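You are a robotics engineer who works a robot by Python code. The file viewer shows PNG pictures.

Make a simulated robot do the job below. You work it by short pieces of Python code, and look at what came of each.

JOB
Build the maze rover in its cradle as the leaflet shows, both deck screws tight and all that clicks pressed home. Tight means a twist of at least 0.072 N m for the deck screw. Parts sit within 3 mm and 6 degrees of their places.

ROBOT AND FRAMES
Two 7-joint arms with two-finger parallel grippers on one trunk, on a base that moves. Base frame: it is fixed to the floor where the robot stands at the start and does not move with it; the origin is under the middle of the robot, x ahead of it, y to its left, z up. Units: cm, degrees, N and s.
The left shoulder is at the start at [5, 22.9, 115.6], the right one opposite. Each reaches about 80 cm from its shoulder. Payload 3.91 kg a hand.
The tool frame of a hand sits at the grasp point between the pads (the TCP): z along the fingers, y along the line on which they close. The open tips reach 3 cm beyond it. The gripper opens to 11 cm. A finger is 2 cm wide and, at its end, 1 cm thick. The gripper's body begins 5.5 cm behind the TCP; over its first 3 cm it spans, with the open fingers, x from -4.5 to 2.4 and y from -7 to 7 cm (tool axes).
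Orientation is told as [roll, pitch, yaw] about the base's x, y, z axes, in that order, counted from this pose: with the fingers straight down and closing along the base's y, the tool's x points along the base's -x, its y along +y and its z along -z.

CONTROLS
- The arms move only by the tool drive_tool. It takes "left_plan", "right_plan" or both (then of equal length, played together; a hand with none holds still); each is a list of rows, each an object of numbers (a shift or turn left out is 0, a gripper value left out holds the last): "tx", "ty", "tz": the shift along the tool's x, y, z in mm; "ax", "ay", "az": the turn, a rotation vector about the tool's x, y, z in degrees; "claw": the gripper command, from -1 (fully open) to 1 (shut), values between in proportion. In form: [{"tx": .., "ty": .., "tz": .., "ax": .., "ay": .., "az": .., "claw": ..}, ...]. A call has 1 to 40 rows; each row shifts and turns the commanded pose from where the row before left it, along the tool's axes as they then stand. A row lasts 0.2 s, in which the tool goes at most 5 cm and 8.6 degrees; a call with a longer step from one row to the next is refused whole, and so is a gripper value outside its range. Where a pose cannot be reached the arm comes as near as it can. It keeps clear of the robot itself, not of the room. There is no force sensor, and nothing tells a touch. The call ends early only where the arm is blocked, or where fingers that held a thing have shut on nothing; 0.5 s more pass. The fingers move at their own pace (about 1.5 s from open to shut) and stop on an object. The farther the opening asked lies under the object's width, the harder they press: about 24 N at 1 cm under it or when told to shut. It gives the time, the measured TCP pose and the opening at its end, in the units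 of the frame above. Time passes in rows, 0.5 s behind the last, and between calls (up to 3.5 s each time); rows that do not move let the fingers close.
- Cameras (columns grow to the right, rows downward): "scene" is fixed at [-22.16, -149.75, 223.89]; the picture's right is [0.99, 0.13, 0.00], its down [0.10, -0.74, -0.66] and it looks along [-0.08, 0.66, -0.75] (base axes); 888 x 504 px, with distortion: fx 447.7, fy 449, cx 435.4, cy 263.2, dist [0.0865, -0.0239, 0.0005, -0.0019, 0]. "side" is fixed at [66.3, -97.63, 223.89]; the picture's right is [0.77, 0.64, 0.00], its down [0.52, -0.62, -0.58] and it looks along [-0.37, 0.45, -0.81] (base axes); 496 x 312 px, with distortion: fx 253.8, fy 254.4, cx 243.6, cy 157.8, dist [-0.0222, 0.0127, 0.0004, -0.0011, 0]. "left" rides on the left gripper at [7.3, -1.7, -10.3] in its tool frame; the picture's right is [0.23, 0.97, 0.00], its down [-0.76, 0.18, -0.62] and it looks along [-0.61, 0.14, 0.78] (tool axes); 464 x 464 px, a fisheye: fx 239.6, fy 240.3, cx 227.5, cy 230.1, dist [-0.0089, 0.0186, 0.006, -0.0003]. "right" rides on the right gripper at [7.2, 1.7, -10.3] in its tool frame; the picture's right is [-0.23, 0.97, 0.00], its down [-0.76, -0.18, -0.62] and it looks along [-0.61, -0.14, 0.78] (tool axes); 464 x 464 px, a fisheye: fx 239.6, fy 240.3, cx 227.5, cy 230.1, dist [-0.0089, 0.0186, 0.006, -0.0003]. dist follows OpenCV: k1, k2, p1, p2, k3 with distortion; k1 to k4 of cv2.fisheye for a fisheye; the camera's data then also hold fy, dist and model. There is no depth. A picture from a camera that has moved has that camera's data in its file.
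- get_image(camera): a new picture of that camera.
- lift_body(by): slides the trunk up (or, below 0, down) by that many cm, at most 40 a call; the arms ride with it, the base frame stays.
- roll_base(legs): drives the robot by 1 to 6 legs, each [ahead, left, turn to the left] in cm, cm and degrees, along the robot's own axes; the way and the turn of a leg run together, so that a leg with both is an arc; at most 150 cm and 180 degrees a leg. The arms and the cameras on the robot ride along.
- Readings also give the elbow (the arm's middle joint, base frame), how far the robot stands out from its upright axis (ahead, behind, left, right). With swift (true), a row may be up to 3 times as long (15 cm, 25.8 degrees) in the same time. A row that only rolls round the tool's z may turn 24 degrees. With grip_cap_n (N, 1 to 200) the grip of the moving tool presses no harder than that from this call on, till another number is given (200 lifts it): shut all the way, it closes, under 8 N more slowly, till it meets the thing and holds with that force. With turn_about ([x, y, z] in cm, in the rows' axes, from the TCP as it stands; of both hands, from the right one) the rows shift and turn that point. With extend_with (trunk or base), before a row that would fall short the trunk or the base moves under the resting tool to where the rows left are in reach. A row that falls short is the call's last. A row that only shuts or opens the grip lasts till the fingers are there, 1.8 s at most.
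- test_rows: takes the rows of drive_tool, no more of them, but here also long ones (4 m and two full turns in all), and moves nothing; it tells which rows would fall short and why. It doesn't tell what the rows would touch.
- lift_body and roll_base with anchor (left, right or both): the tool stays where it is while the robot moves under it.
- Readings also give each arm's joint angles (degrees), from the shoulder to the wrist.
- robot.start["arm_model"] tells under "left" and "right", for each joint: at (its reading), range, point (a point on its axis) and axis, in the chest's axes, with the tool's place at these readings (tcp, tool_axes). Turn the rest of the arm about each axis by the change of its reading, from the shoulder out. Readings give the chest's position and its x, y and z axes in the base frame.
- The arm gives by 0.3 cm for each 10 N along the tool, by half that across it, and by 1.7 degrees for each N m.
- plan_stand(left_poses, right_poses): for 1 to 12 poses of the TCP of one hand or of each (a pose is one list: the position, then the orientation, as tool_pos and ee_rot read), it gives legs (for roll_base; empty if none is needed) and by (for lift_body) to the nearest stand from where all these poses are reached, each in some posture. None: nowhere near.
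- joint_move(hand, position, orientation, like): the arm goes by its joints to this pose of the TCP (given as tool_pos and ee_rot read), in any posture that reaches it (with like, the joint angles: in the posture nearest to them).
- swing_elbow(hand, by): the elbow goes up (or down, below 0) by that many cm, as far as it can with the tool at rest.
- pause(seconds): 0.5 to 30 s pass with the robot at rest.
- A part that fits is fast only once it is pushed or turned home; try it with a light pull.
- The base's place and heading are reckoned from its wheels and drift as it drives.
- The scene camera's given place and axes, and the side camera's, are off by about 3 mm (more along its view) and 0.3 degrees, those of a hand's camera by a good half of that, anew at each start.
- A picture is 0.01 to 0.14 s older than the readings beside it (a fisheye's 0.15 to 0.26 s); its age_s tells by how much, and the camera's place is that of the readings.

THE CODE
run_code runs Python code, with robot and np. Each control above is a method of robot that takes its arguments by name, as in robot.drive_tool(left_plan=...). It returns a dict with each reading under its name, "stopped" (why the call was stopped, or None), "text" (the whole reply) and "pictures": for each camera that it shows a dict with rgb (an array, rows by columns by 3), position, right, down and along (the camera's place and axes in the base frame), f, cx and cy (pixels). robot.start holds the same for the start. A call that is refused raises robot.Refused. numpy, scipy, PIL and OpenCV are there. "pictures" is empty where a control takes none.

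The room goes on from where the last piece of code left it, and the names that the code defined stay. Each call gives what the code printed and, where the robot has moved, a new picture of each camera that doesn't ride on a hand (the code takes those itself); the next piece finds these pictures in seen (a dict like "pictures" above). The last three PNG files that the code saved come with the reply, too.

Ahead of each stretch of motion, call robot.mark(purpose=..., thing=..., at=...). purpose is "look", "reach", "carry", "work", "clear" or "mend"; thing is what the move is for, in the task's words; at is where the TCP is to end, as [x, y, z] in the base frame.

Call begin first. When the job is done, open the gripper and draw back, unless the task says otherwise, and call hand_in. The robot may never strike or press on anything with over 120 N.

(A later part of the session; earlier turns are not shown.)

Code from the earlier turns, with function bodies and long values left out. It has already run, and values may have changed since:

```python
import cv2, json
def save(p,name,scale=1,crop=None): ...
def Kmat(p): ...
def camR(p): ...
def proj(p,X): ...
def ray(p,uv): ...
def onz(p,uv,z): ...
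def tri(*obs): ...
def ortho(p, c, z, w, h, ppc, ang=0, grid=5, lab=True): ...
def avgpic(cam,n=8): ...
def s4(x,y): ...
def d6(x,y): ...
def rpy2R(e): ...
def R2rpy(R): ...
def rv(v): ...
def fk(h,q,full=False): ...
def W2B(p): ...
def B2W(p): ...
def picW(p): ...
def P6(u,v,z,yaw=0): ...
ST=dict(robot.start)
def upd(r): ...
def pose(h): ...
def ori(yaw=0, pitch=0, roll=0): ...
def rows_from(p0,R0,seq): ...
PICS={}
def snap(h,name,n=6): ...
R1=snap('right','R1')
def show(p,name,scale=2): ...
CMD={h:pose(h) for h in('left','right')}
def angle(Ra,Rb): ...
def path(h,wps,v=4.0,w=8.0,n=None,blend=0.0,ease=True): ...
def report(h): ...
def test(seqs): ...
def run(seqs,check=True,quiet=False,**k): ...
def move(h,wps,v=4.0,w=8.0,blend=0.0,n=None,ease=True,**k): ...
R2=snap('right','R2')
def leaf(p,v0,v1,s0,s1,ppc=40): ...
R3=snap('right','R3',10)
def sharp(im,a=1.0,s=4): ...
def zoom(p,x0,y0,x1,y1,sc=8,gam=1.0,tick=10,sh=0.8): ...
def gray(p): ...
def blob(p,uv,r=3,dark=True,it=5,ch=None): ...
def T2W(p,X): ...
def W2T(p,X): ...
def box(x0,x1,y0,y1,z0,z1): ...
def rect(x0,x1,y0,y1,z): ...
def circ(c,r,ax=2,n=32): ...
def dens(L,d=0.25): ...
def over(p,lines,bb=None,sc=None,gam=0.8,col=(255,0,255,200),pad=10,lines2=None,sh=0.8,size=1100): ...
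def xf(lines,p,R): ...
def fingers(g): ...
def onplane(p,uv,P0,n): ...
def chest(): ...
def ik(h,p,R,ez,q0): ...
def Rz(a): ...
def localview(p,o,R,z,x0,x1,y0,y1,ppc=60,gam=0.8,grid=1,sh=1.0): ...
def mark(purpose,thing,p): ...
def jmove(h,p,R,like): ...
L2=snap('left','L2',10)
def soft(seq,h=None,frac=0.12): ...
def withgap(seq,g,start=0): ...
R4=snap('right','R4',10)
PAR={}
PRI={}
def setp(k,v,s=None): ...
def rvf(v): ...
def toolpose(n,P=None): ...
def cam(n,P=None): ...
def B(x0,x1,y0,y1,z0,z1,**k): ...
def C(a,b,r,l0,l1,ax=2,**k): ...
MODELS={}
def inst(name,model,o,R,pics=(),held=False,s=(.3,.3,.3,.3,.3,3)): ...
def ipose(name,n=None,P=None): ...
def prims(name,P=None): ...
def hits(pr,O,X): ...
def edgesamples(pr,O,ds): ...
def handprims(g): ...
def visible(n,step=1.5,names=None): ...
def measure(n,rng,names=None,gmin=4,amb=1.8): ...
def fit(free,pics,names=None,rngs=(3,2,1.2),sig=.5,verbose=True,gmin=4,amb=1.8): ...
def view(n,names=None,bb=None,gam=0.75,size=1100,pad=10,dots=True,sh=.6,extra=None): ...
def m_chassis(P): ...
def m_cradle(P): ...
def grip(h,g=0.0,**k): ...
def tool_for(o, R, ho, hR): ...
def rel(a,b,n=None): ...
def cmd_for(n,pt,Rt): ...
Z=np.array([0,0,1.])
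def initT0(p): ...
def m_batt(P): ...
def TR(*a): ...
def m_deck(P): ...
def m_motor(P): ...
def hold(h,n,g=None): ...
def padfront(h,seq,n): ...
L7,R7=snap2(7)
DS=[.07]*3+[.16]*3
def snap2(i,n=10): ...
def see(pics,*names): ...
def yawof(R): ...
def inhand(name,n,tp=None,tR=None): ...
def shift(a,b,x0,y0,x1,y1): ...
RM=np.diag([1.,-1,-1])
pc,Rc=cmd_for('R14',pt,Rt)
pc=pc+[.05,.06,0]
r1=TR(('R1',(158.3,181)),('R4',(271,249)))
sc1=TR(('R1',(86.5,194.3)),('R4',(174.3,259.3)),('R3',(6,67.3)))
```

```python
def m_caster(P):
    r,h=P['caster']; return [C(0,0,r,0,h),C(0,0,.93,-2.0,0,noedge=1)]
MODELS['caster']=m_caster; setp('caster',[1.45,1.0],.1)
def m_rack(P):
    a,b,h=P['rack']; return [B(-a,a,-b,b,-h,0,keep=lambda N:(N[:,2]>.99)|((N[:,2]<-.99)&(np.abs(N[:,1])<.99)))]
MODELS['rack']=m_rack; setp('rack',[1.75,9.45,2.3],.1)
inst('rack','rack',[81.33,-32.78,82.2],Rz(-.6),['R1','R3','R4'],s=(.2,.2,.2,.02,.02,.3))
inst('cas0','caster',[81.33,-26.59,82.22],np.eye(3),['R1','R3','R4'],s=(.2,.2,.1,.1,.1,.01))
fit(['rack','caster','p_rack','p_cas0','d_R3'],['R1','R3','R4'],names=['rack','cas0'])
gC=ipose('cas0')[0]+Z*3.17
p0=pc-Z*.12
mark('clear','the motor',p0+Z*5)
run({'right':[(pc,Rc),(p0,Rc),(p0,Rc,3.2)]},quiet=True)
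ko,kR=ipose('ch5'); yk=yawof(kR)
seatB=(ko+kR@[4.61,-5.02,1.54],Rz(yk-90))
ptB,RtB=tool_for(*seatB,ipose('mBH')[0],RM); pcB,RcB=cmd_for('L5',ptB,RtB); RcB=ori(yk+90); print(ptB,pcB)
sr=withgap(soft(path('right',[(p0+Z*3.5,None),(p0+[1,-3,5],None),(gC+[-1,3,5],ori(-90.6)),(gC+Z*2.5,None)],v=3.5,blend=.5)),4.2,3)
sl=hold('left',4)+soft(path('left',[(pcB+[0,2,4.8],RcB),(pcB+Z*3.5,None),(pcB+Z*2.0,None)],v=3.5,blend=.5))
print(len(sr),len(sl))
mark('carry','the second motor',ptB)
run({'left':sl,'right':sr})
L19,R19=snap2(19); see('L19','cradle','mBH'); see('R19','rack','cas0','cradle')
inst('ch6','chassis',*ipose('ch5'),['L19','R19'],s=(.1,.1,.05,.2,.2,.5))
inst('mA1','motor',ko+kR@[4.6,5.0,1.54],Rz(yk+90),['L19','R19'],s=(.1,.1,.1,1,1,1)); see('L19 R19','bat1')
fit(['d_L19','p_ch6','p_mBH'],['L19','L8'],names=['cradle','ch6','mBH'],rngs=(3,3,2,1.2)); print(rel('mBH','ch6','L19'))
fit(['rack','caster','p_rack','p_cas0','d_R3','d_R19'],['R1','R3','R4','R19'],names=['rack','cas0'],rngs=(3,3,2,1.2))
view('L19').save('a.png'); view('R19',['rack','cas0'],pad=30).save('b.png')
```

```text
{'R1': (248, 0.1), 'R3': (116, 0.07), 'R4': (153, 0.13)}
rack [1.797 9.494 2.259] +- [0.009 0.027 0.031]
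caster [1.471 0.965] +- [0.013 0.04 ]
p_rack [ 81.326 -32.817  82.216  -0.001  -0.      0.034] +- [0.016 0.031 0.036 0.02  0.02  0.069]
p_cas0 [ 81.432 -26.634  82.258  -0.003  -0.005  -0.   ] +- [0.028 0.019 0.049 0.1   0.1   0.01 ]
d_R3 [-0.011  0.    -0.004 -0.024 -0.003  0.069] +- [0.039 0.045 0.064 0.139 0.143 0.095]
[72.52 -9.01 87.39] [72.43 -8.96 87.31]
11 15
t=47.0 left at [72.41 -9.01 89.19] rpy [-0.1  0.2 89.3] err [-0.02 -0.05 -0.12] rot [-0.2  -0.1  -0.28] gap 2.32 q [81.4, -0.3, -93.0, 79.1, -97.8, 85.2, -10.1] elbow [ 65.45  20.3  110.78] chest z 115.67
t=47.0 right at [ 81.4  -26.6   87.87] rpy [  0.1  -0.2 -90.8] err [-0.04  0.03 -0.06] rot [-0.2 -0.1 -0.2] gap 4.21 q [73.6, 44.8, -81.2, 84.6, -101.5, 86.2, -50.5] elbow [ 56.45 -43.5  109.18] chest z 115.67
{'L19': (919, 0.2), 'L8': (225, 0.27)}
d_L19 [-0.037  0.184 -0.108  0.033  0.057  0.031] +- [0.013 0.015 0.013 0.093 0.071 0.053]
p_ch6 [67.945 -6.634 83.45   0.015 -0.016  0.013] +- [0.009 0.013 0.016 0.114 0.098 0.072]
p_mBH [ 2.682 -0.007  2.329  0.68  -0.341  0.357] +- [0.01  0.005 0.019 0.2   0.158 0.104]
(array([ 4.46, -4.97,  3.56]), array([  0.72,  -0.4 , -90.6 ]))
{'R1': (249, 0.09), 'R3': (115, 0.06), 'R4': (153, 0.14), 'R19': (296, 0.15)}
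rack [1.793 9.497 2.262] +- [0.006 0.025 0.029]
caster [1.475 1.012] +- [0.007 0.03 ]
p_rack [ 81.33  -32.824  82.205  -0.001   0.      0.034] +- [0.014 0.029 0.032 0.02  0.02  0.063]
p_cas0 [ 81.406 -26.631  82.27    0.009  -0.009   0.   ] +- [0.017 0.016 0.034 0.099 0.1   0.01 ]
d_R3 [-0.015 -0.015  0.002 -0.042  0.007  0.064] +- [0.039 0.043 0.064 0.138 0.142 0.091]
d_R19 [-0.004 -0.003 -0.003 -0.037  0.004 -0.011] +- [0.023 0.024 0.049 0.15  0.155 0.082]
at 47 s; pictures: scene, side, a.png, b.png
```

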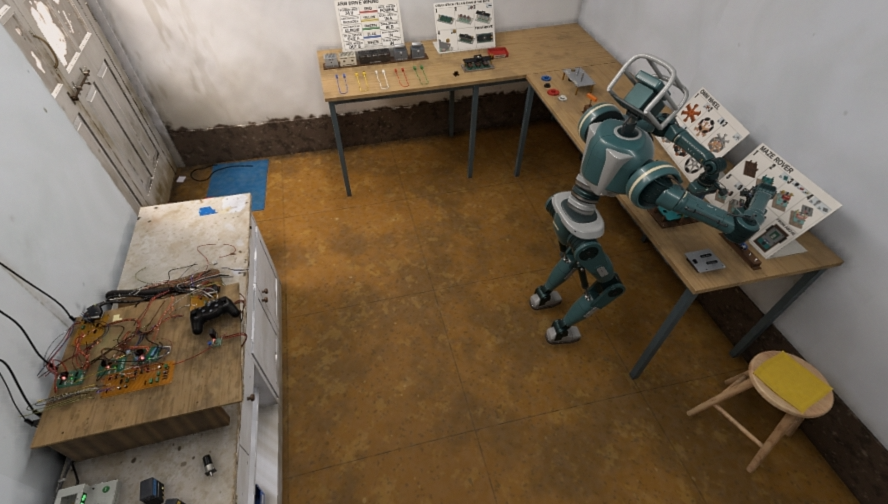

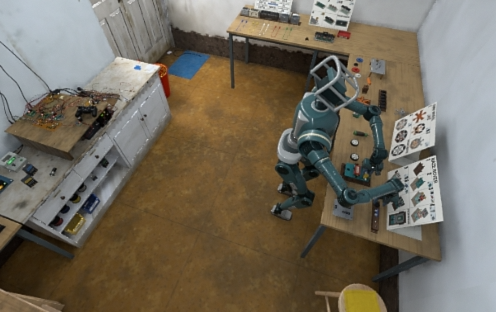

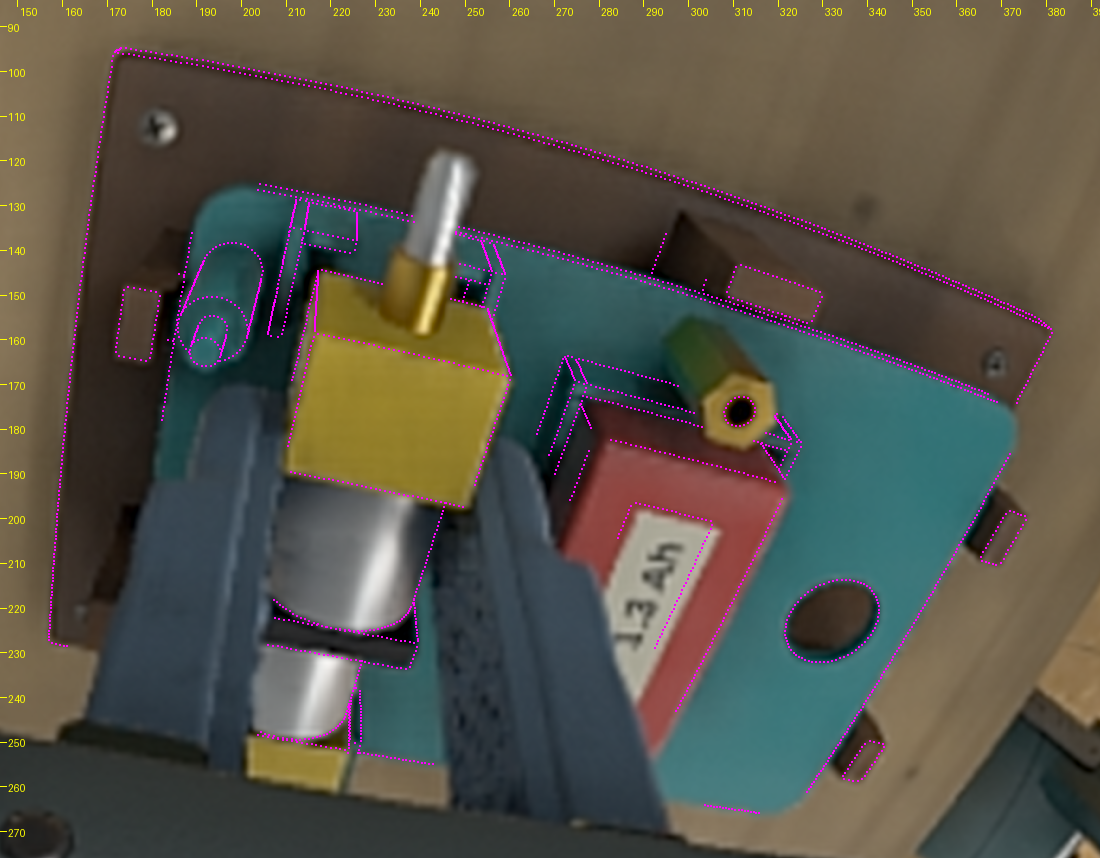

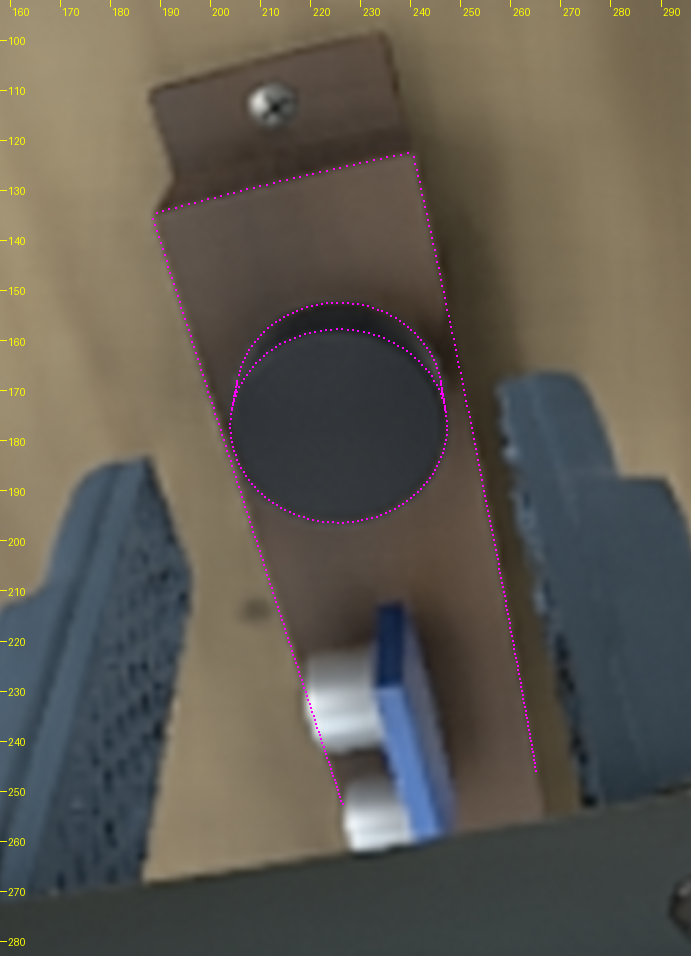

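```python
PAR['p_mBH'][:3]=[2.655,-.005,2.39]
ko,kR=ipose('ch6'); yk=yawof(kR)
seatB=(ko+kR@[4.6,-5.01,1.54],Rz(yk-90))
ptB,RtB=tool_for(*seatB,ipose('mBH')[0],rv(PAR['p_mBH'][3:]*.6)@RM); pcB,RcB=cmd_for('L19',ptB,RtB); print(pcB-CMD['left'][0],R2rpy(RcB))
gC=ipose('cas0')[0]; gC[2]=85.53; pcC,RcC=cmd_for('R19',gC,ori(-90.6))
mark('work','the second motor',ptB)
run({'left':[(pcB+Z*d,RcB) for d in (1.85,1.6,1.25,.95)],'right':[(pcC+Z*d,RcC) for d in (1.7,.7,.1,0)]})
e=pose('left')[0]-CMD['left'][0]
if e[2]<.25:
    run({'left':[(pcB+Z*d,RcB) for d in (.55,.2,-.15,-.4,-.4)]})
L20,R20=snap2(20); see('L20','cradle','bat1','ch6','mBH','mA1'); see('R20','rack','cas0')
fit(['d_L20','p_ch6','d_R20'],['L20','R20'],names=['cradle','ch6','rack','cas0'],rngs=(3,3,2,1.2)); print(rel('mBH','ch6','L20'),inhand('cas0','R20')[0])
view('L20').save('a.png'); view('R20',pad=30).save('b.png')
```

```text
[ 0.14 -0.08 -1.95] [ 0.42 -0.02 90.05]
t=47.9 left at [72.63 -9.07 88.68] rpy [ 0.1  0.6 89.9] err [ 0.06 -0.03  0.37] rot [-0.62 -0.32 -0.14] gap 2.32 q [80.8, -0.8, -93.2, 77.8, -98.1, 84.5, -10.3] elbow [ 65.2  20.2 110.8] chest z 115.53
t=47.9 right at [ 81.47 -26.67  85.62] rpy [  0.2   0.1 -90.3] err [ 0.05 -0.01  0.04] rot [-0.15 -0.24  0.06] gap 4.21 q [71.4, 44.1, -81.8, 82.7, -102.5, 83.3, -52.0] elbow [ 56.54 -43.4  108.57] chest z 115.53
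{'L20': (656, 0.19), 'R20': (365, 0.15)}
d_L20 [-0.049  0.164 -0.043  0.226  0.132  0.015] +- [0.011 0.014 0.013 0.095 0.068 0.052]
p_ch6 [67.922 -6.62  83.41  -0.012 -0.024 -0.015] +- [0.009 0.014 0.018 0.134 0.103 0.076]
d_R20 [ 0.004 -0.039  0.065 -0.028  0.087 -0.041] +- [0.009 0.01  0.018 0.147 0.114 0.056]
(array([ 4.72, -5.16,  2.96]), array([  0.42,  -0.3 , -89.99])) [ 0.07 -0.11  3.44]
at 48 s; pictures: scene, side, a.png, b.png
```

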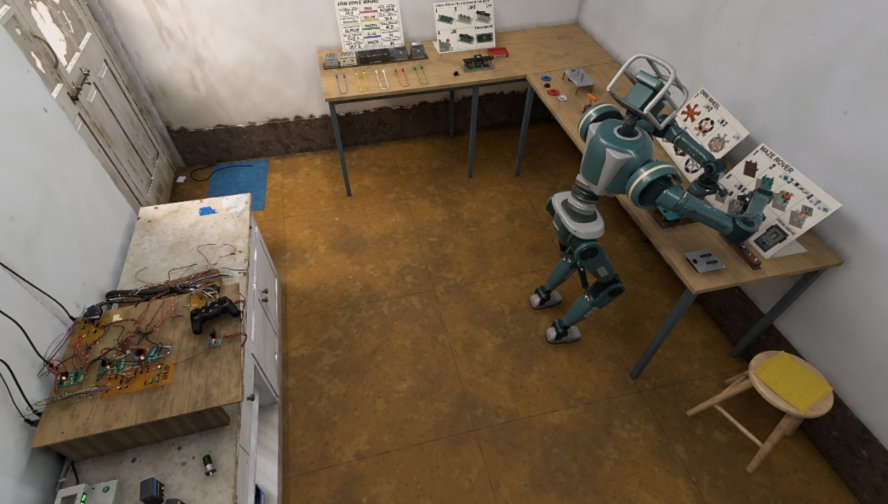

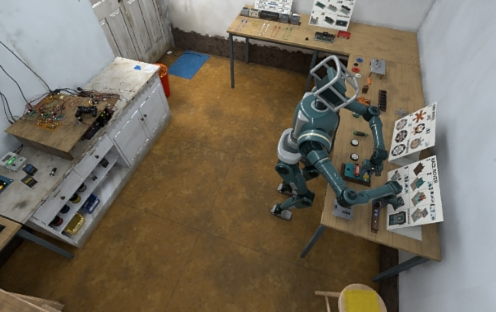

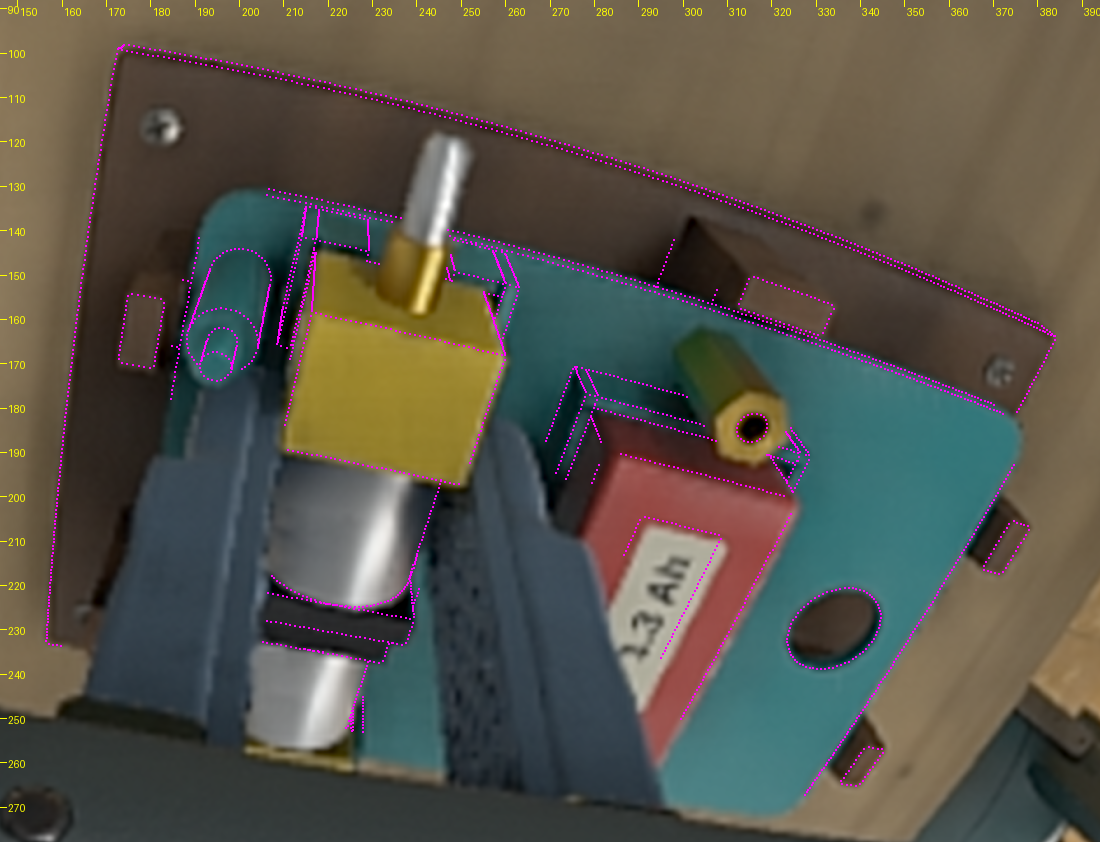

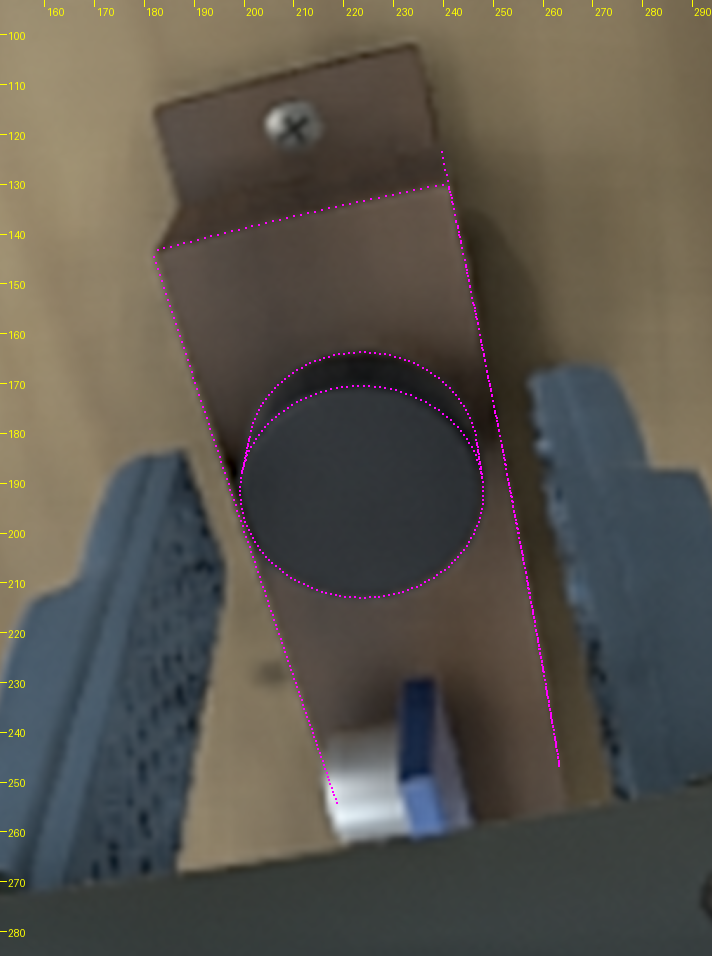

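```python
mark('mend','the second motor',ptB)
p0=CMD['left'][0]; pcB=pcB+[-.11,.15,0]
pcC=pcC+[-.08,.03,-.1]
run({'left':[(p0+Z*.45,RcB),(pcB+Z*1.45,RcB),(pcB+Z*1.2,RcB),(pcB+Z*.95,RcB)],'right':[(pcC,RcC)]})
e=pose('left')[0]-CMD['left'][0]
if e[2]<.25:
    run({'left':[(pcB+Z*d,RcB) for d in (.55,.2,-.15,-.4,-.4)]})
L21,R21=snap2(21); see('L21','cradle','bat1','ch6','mBH','mA1'); see('R21','rack','cas0')
fit(['d_L21','p_ch6','d_R21'],['L21','R21'],names=['cradle','ch6','rack','cas0'],rngs=(3,3,2,1.2)); print(rel('mBH','ch6','L21'),inhand('cas0','R21')[0],shift('L19','L21',212,160,255,225))
view('L21').save('a.png')
```

```text
t=49.0 left at [72.4  -8.88 88.24] rpy [ 0.5  0.1 89.8] err [-0.06  0.01 -0.07] rot [-0.12  0.08 -0.25] gap 2.32 q [80.5, -0.6, -93.7, 78.1, -98.3, 84.5, -10.2] elbow [ 65.42  19.95 110.43] chest z 115.63
t=49.0 right at [ 81.37 -26.7   85.62] rpy [  0.1   0.1 -90.3] err [ 0.03 -0.07  0.14] rot [-0.15 -0.14  0.06] gap 4.21 q [71.3, 44.3, -81.8, 82.9, -102.5, 83.2, -52.0] elbow [ 56.61 -43.31 108.39] chest z 115.63
t=50.1 left at [72.35 -9.03 87.35] rpy [ 0.1  0.1 89.7] err [-0.11 -0.14  0.39] rot [-0.12 -0.32 -0.34] gap 2.32 q [79.7, -0.8, -94.4, 77.6, -99.1, 83.6, -10.3] elbow [ 65.54  19.84 110.05] chest z 115.54
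{'L21': (729, 0.19), 'R21': (287, 0.15)}
d_L21 [ 0.086  0.045 -0.012 -0.033 -0.015  0.11 ] +- [0.01  0.01  0.013 0.101 0.066 0.053]
p_ch6 [67.925 -6.648 83.433  0.083  0.015 -0.185] +- [0.009 0.011 0.016 0.129 0.093 0.072]
d_R21 [ 0.105 -0.026 -0.112 -0.011 -0.012  0.081] +- [0.009 0.01  0.018 0.147 0.149 0.069]
(array([ 4.57, -4.96,  1.52]), array([  0.68,  -0.38, -89.93])) [ 0.07 -0.06  3.27] (array([-0.01,  0.08]), 0.985)
at 50 s; pictures: scene, side, a.png
```

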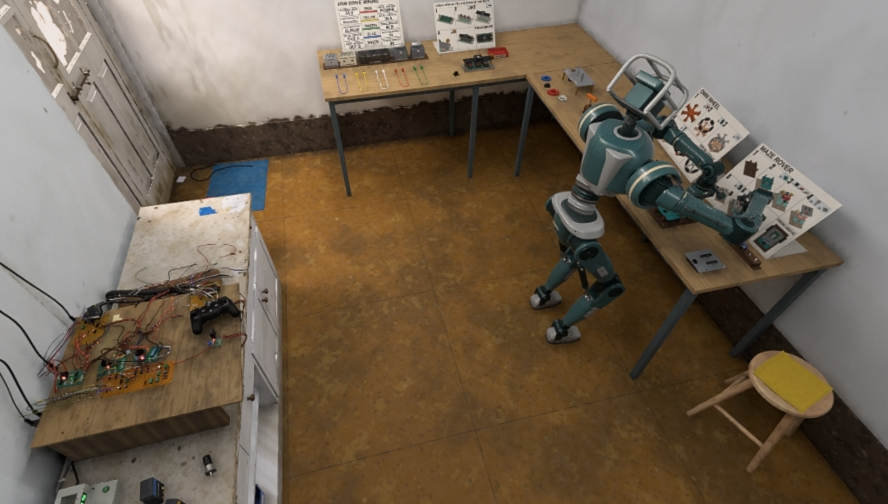

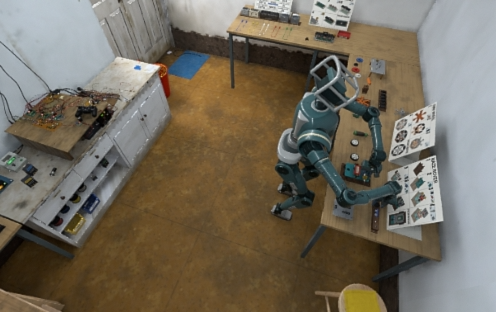

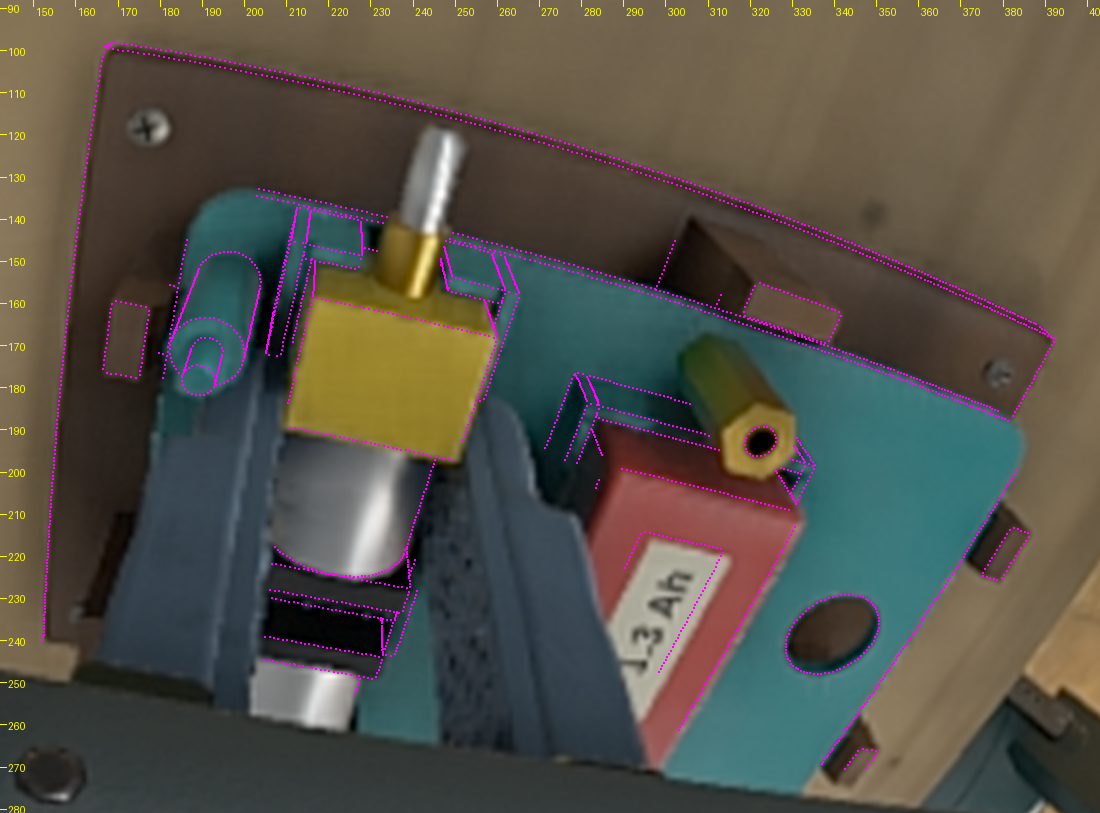

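```python
o,R=ipose('mBH','L21'); inst('mB1','motor',o,Rz(yawof(R)),[],s=(.1,.1,.1,1,1,1))
dt=TR(('L1b',(233.2,209.3)),('L2',(379,214.3)),('R1',(446.5,134)),('L3',(414.5,261)))
dn=TR(('L1b',(238.3,171)),('L2',(404.3,143.3)),('R1',(450,84.5)))
zoom(L2,360,35,464,225,5.5,.8).save('a.png'); zoom(L7,320,0,464,140,7,.7).save('b.png')
localview(cam('L1b'),dt,Rz(yawof(np.c_[dt-dn,[0,0,0],[0,0,0]])),81.5-dt[2],-22,1,-4,4,ppc=45).save('c.png')
```

```text
[83.88 32.39 80.6 ] [[0.1, -0.0], [-0.0, -0.4], [0.1, 0.0], [-0.3, 0.5]]
[74.09 31.08 81.22] [[-0.0, -0.6], [-0.1, 0.2], [0.3, 0.5]]
at 50 s; pictures: a.png, b.png, c.png
```

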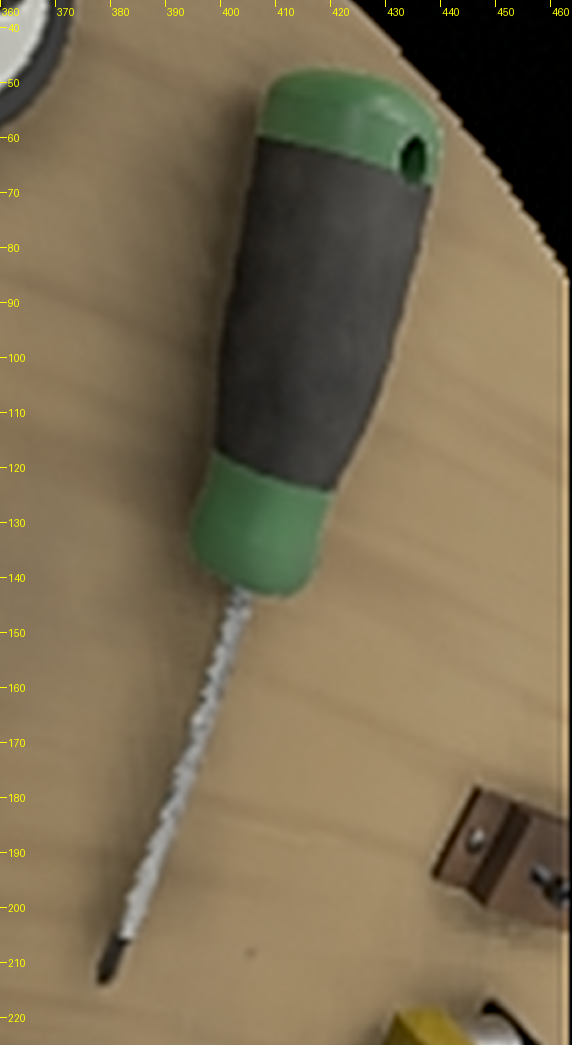

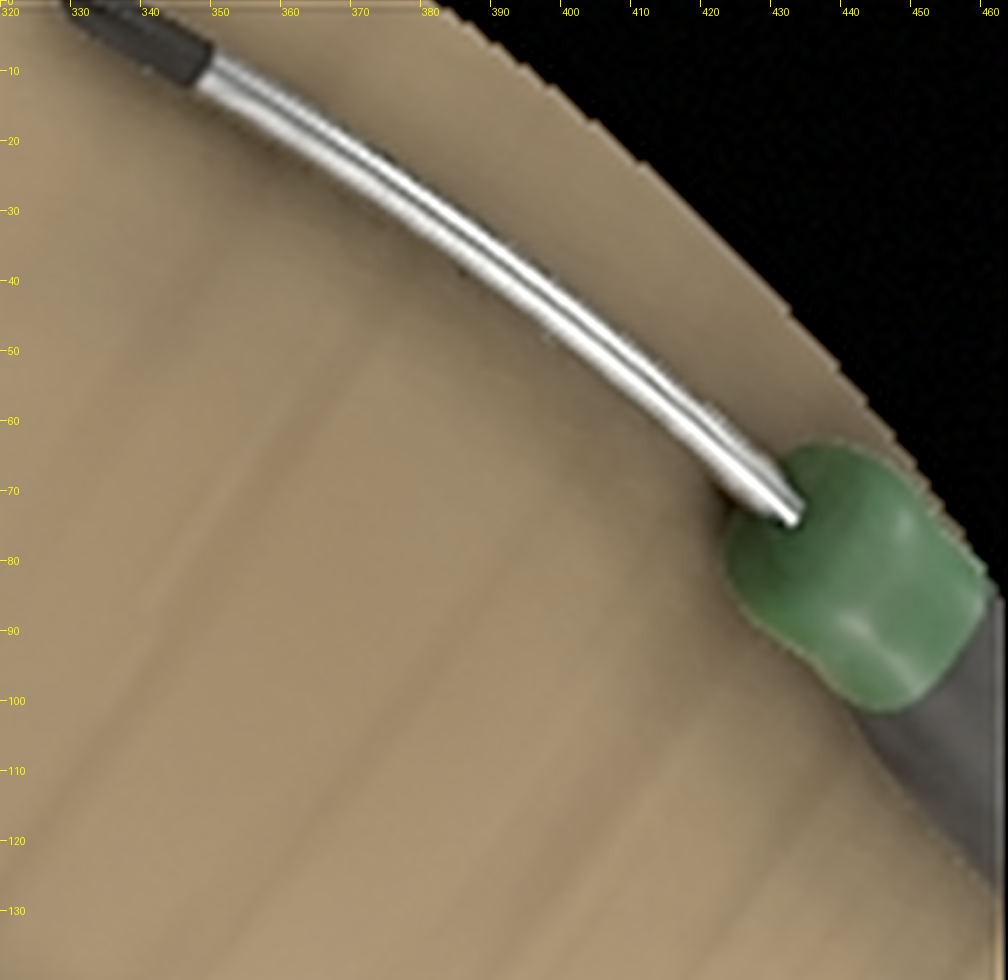

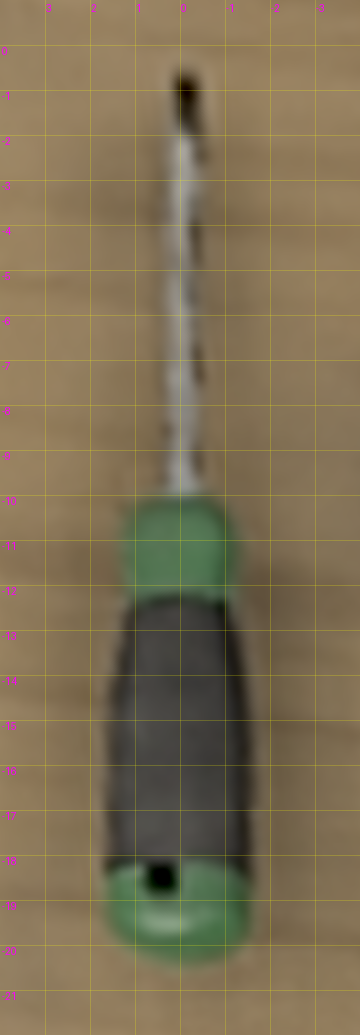

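```python
dd=(dn-dt)/np.linalg.norm(dn-dt); gD=dt+dd*11.3; gD[2]=83.5; yD=yawof(np.c_[-dd,Z,Z]); print(gD,yD)
hC=inhand('cas0','R21'); hC[0][1]=0
ko,kR=ipose('ch6'); yk=yawof(kR)
ptC=ko+kR@[-5.713,0,.36]-RcC@hC[0]; print(ptC)
pl=pcB+Z*.0+[0,-.03,0]
mark('clear','the second motor',pl+Z*5)
run({'left':[(pl,RcB),(pl,RcB,3.2)],'right':hold('right',2,0)})
print(ST['right_finger_gap'])
p0=CMD['right'][0]
sl=withgap(soft(path('left',[(pl+Z*3.5,None),(pl+[0,4,5.5],None),(gD+[0,-3,7.5],ori(yD+4)),(gD+Z*5,ori(yD))],v=4.3,blend=.5)),5.0,4)
sr=hold('right',2)+soft(path('right',[(p0+Z*3,None),(p0+[-2,2,6.5],None),(ptC+[3,-3.2,6],None),(ptC+Z*4.7,None),(ptC+Z*2.7,None)],v=3,blend=.5))
sr=sr+[sr[-1]]
print(len(sl),len(sr))
mark('carry','the caster',ptC)
run({'left':sl,'right':sr})
L22,R22=snap2(22)
inst('ch7','chassis',*ipose('ch6'),['R22'],s=(.1,.1,.05,.2,.2,.5)); see('R22','cradle','bat1','mA1','mB1')
inst('casH','caster',hC[0],RM,['R22'],held=True,s=(.1,.05,.05,.5,1,.01))
fit(['d_R22','p_ch7','p_casH','p_bat1','p_mA1','p_mB1'],['R22'],rngs=(3,3,2,1.2)); print(rel('casH','ch7','R22'),rel('mA1','ch7'),rel('mB1','ch7'),rel('bat1','ch7'),sep='\n')
view('R22').save('a.png'); show(L22,'l.png')
```

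```text
[72.7  30.89 83.5 ] 7.650728272369351
[62.21 -6.67 87.07]
t=50.9 left at [72.34 -9.11 87.3 ] rpy [ 0.5  0.1 90. ] err [-0.12 -0.19 -0.06] rot [-0.12  0.08 -0.05] gap 3.22 q [79.6, -1.1, -94.4, 77.4, -98.9, 83.8, -9.9] elbow [ 65.52  19.89 109.77] chest z 115.52
t=50.9 right at [ 81.36 -26.7   85.51] rpy [  0.2   0.1 -90.3] err [ 0.02 -0.07  0.03] rot [-0.15 -0.24  0.06] gap 2.88 q [71.3, 44.4, -81.8, 83.0, -102.5, 83.2, -51.9] elbow [ 56.54 -43.58 108.33] chest z 115.52
2.88
16 17
t=54.5 left at [72.8  30.98 88.44] rpy [ 0.2 -0.4  7.9] err [ 0.1   0.09 -0.06] rot [ 0.25 -0.37  0.25] gap 5.0 q [82.8, 64.5, -96.1, 107.1, -97.1, 78.9, -128.1] elbow [ 50.19  49.72 113.59] chest z 115.49
t=54.5 right at [62.14 -6.68 89.73] rpy [ -0.1   0.3 -90.4] err [-0.08 -0.01 -0.04] rot [ 0.05  0.05 -0.03] gap 2.88 q [72.4, 29.5, -86.0, 122.4, -105.4, 93.9, 1.6] elbow [ 60.78 -36.77 107.34] chest z 115.49
{'R22': (1766, 0.21)}
d_R22 [-0.088  0.052  0.094 -0.054  0.013  0.028] +- [0.014 0.012 0.015 0.074 0.075 0.033]
p_ch7 [67.909 -6.645 83.377 -0.178 -0.229  0.306] +- [0.008 0.007 0.013 0.102 0.107 0.055]
p_casH [ 0.06  -0.013  3.213 -0.207 -0.165  0.   ] +- [0.019 0.009 0.03  0.468 0.77  0.01 ]
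p_bat1 [67.365 -6.62  83.796 -0.155  0.308  0.185] +- [0.011 0.014 0.024 0.164 0.155 0.11 ]
p_mA1 [72.555 -1.648 85.051  0.198 -0.349  0.067] +- [0.027 0.016 0.043 0.398 0.366 0.28 ]
p_mB1 [ 72.455 -11.665  85.004  -0.061   0.028   0.008] +- [0.029 0.036 0.041 0.34  0.456 0.27 ]
(array([-5.59, -0.02,  3.28]), array([ 0.27, -0.13, 89.95]))
(array([4.63, 5.02, 1.68]), array([ 0.18, -0.44, 89.94]))
(array([ 4.58, -5.  ,  1.6 ]), array([ -0.06,   0.27, -90.23]))
(array([-0.54,  0.02,  0.42]), array([ -0.35,   0.41, -90.35]))
at 55 s; pictures: scene, side, a.png, l.png
```

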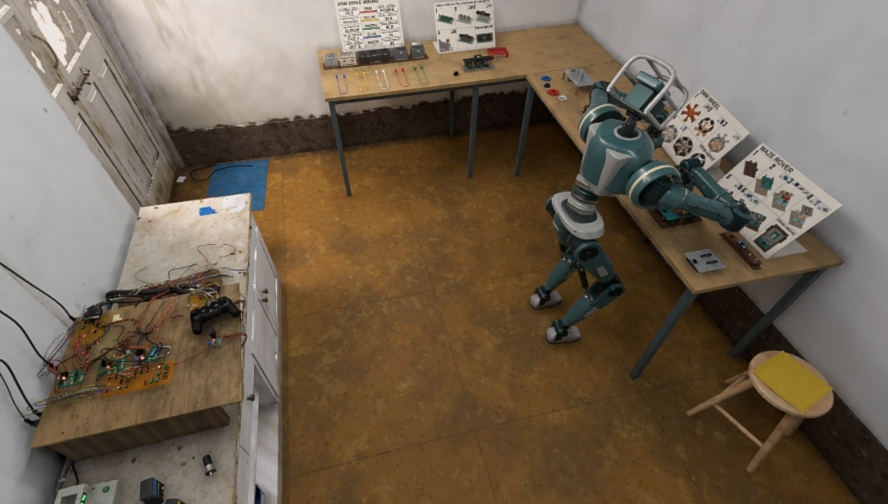

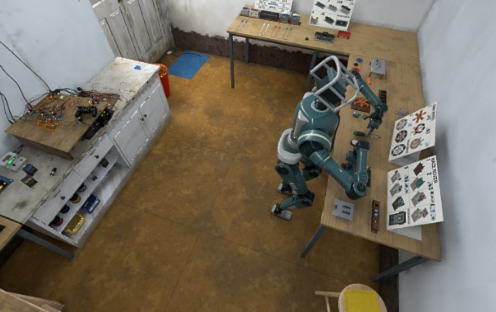

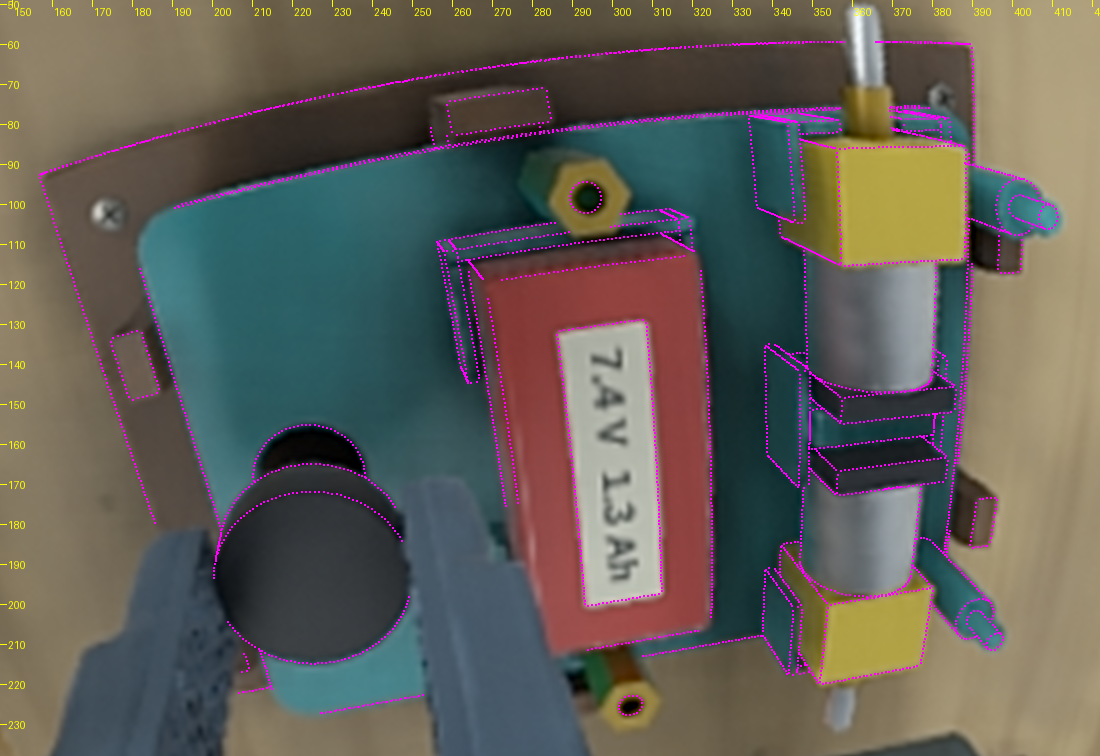

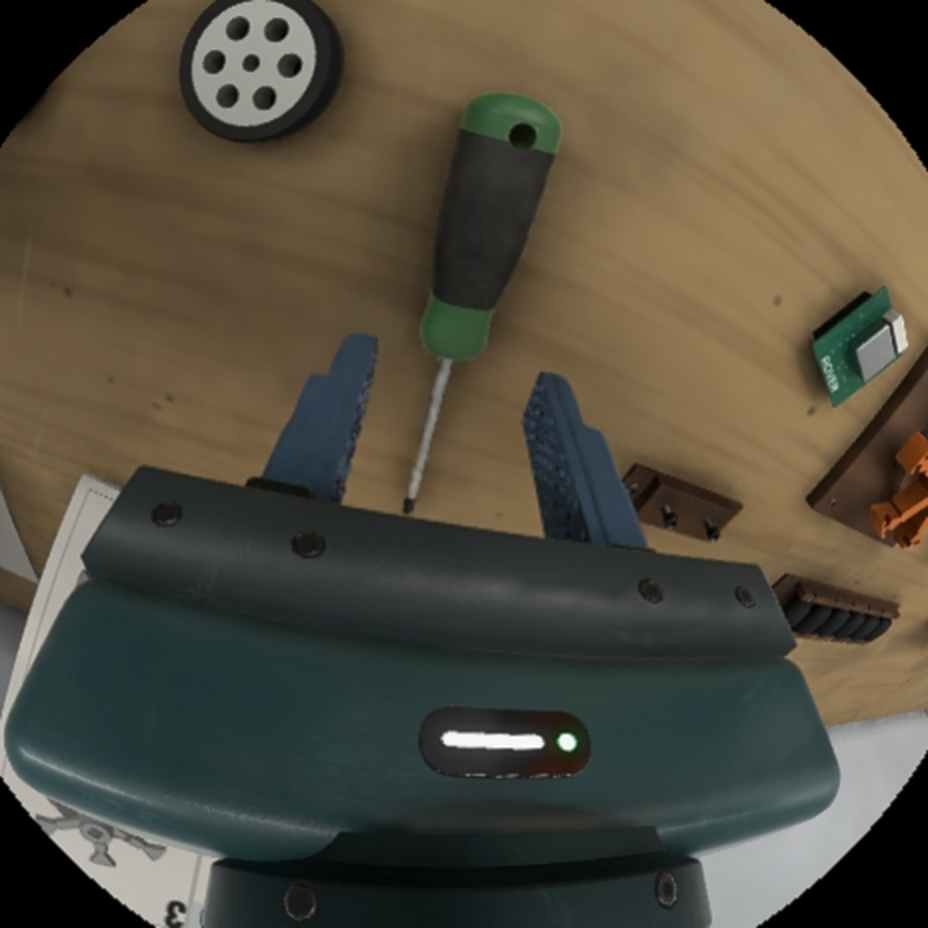

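```python
ko,kR=ipose('ch7'); o,_=ipose('casH','R22')
Rc=CMD['right'][1]; pc=CMD['right'][0]+(ko+kR@[-5.713,0,.40]-o); print(pc-CMD['right'][0])
mark('work','the caster',pc)
run({'right':[(pc+Z*d,Rc) for d in (2.4,1.8,1.3,.85,.5)]})
e=pose('right')[0]-CMD['right'][0]
if e[2]<.3:
    run({'right':[(pc+Z*d,Rc) for d in (.2,-.15,-.5,-.7,-.7)]})
L23,R23=snap2(23); see('R23','cradle','bat1','mA1','mB1','ch7','casH')
fit(['d_R23'],['R23'],rngs=(3,3,2,1.2)); print(rel('casH','ch7','R23'),shift('R22','R23',200,168,250,218))
view('R23').save('a.png')
```

```text
[-0.11  0.01 -2.88]
t=55.8 right at [62.27 -6.72 87.31] rpy [ -0.1   0.3 -90.4] err [ 0.17 -0.06 -0.08] rot [ 0.05  0.05 -0.03] gap 2.88 q [70.0, 29.4, -88.2, 121.2, -108.9, 91.8, 0.9] elbow [ 60.52 -36.88 106.06] chest z 115.49
t=56.9 right at [62.13 -6.62 87.01] rpy [  0.2   0.3 -90.3] err [0.03 0.04 0.82] rot [ 0.05 -0.25  0.06] gap 2.88 q [69.5, 29.5, -88.6, 120.9, -109.8, 91.3, 0.6] elbow [ 60.64 -36.87 105.8 ] chest z 115.59
{'R23': (1882, 0.28)}
d_R23 [ 0.075 -0.023  0.022 -0.083 -0.051  0.029] +- [0.003 0.004 0.005 0.039 0.032 0.022]
(array([-5.67,  0.01,  0.47]), array([-0.01, -0.38, 90.  ])) (array([ 0.43, -0.35]), 0.773)
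at 57 s; pictures: scene, side, a.png
```

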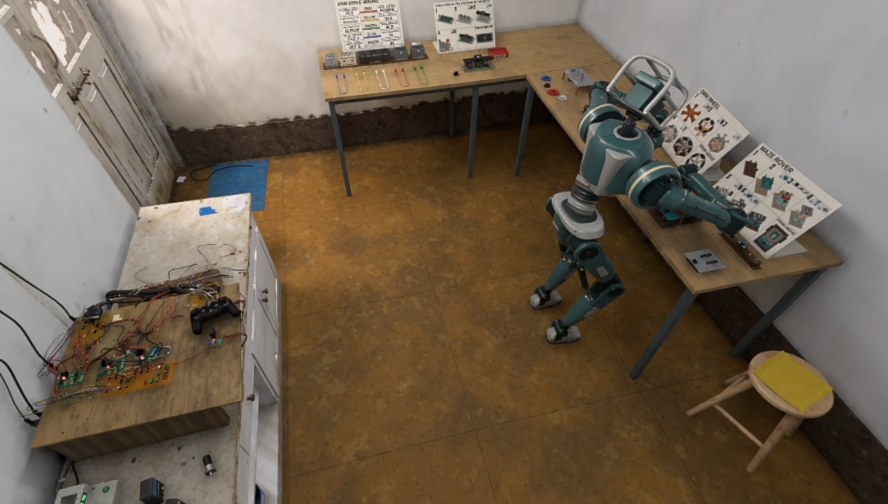

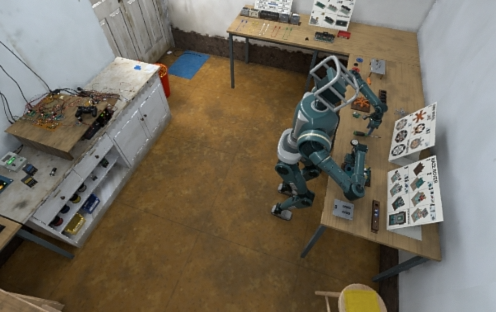

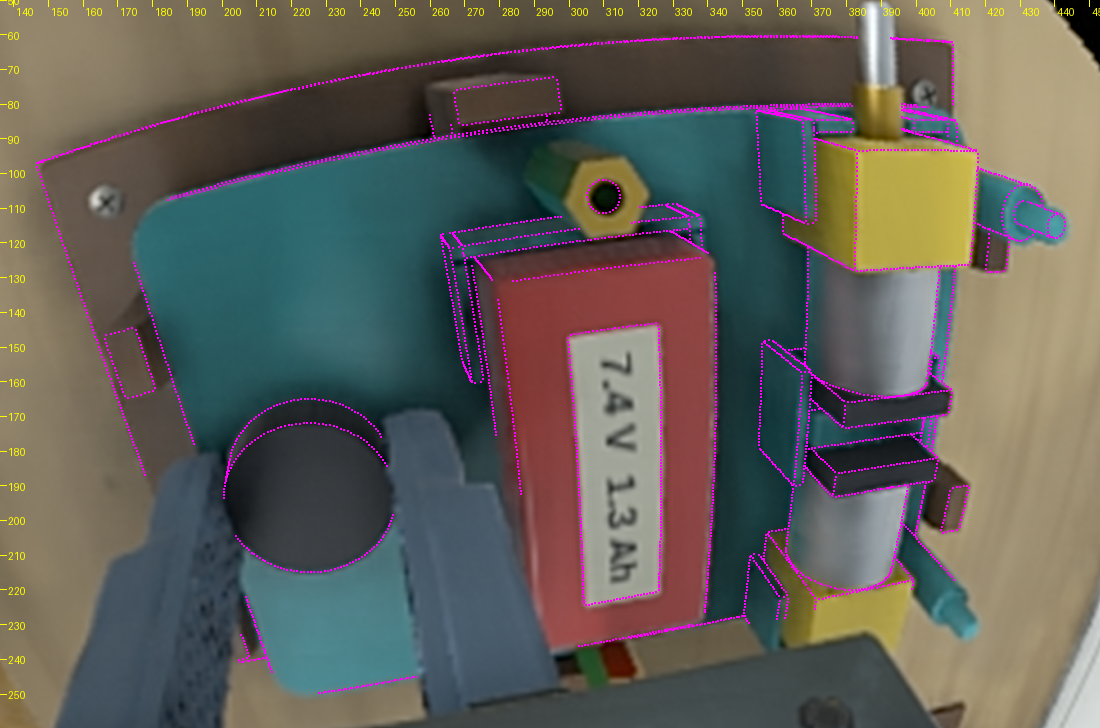

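```python
run({'right':[(pc+Z*d,Rc) for d in (0,.38,.42,.42)]})
L24,R24=snap2(24); see('R24','cradle','casH','bat1','mA1','mB1')
inst('ch8','chassis',*ipose('ch7'),['R24'],s=(.1,.1,.3,1,2,.5))
fit(['d_R24'],['R24'],names=['cradle'],rngs=(4,3,2,1.2))
fit(['d_R24','p_ch8'],['R24'],names=['cradle','ch8'],rngs=(3,3,2,1.2)); print(rel('casH','ch8','R24'),toolpose('R24')[0]-toolpose('R23')[0])
view('R24',['cradle','ch8','casH']).save('a.png')
```

```text
t=57.8 right at [62.29 -6.65 87.2 ] rpy [ -0.3   0.3 -90.5] err [ 0.19  0.01 -0.11] rot [ 0.06  0.25 -0.13] gap 2.88 q [69.8, 29.3, -88.3, 120.9, -109.0, 91.7, 0.8] elbow [ 60.54 -36.59 106.03] chest z 115.5
{'R24': (474, 0.27)}
d_R24 [-0.048 -0.015 -0.008 -0.095 -0.05   0.058] +- [0.011 0.008 0.014 0.072 0.074 0.03 ]
{'R24': (1037, 0.24)}
d_R24 [-0.047 -0.015 -0.007 -0.1   -0.047  0.061] +- [0.011 0.008 0.014 0.072 0.073 0.03 ]
p_ch8 [67.911 -6.609 83.503  0.011  0.646 -0.231] +- [0.008 0.006 0.012 0.104 0.094 0.049]
(array([-5.68, -0.01,  0.42]), array([-0.15, -0.45, 90.11])) [0.02 0.04 0.14]
at 58 s; pictures: scene, side, a.png
```

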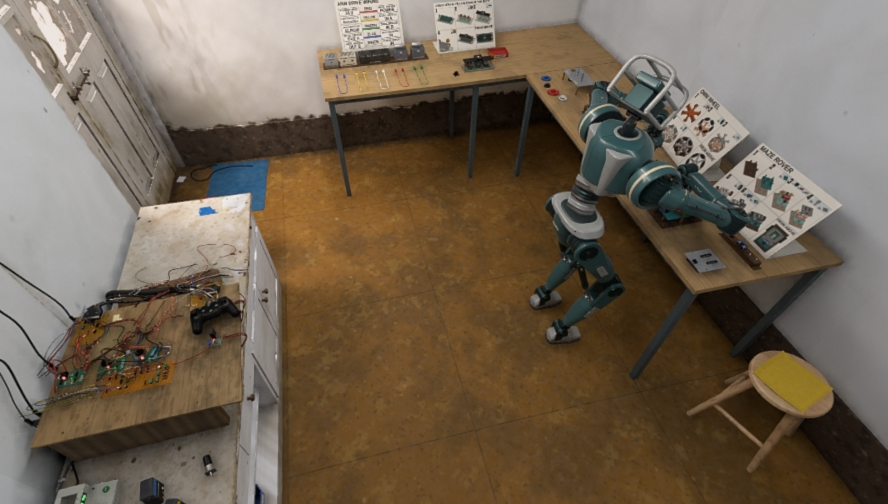

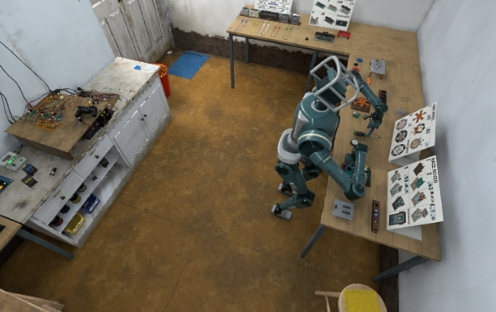

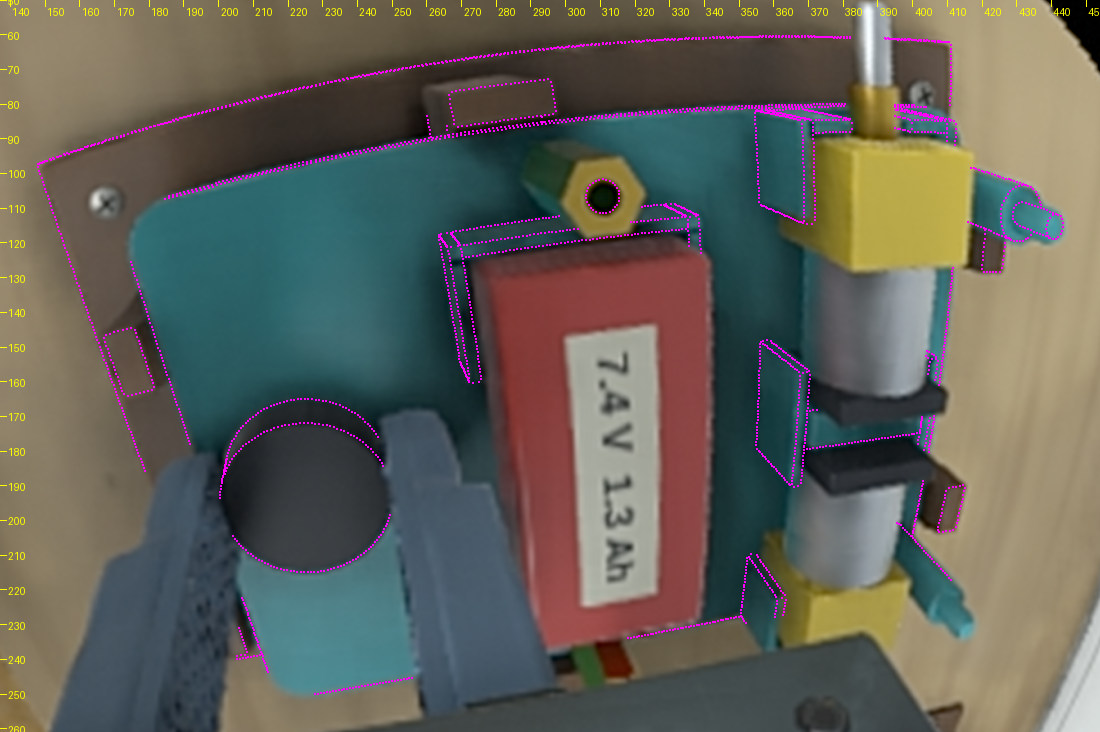

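```python
def shift(a,b,x0,y0,x1,y1):
    A=gray(PICS[a])[y0:y1,x0:x1]; Bm=gray(PICS[b]); W=np.array([[1,0,x0],[0,1,y0]],np.float32)
    try: cc,W=cv2.findTransformECC(A,Bm,W,cv2.MOTION_TRANSLATION,(3,100,1e-6),None,1)
    except cv2.error: return None
    return np.round(W[:,2]-[x0,y0],2).tolist(),round(cc,3)
print('chassis corner',shift('R23','R24',173,104,192,128),'standoff',shift('R23','R24',298,96,322,117),'label',shift('R23','R24',296,195,330,228),'far corner',shift('R23','R24',212,240,235,254))
print('cradle screw',shift('R23','R24',160,102,173,114),'cradle corner',shift('R23','R24',141,90,158,104),'corner2',shift('R23','R24',402,55,418,70))
```

```text
chassis corner ([0.29, -0.1], 0.936) standoff ([0.07, -0.1], 0.999) label ([0.04, -0.11], 0.993) far corner ([-0.47, -0.34], 0.935)
cradle screw ([1.15, 0.26], 0.989) cradle corner ([1.36, 0.35], 0.995) corner2 ([0.2, 0.34], 0.998)
at 58 s; pictures: none, as the robot has not moved
```

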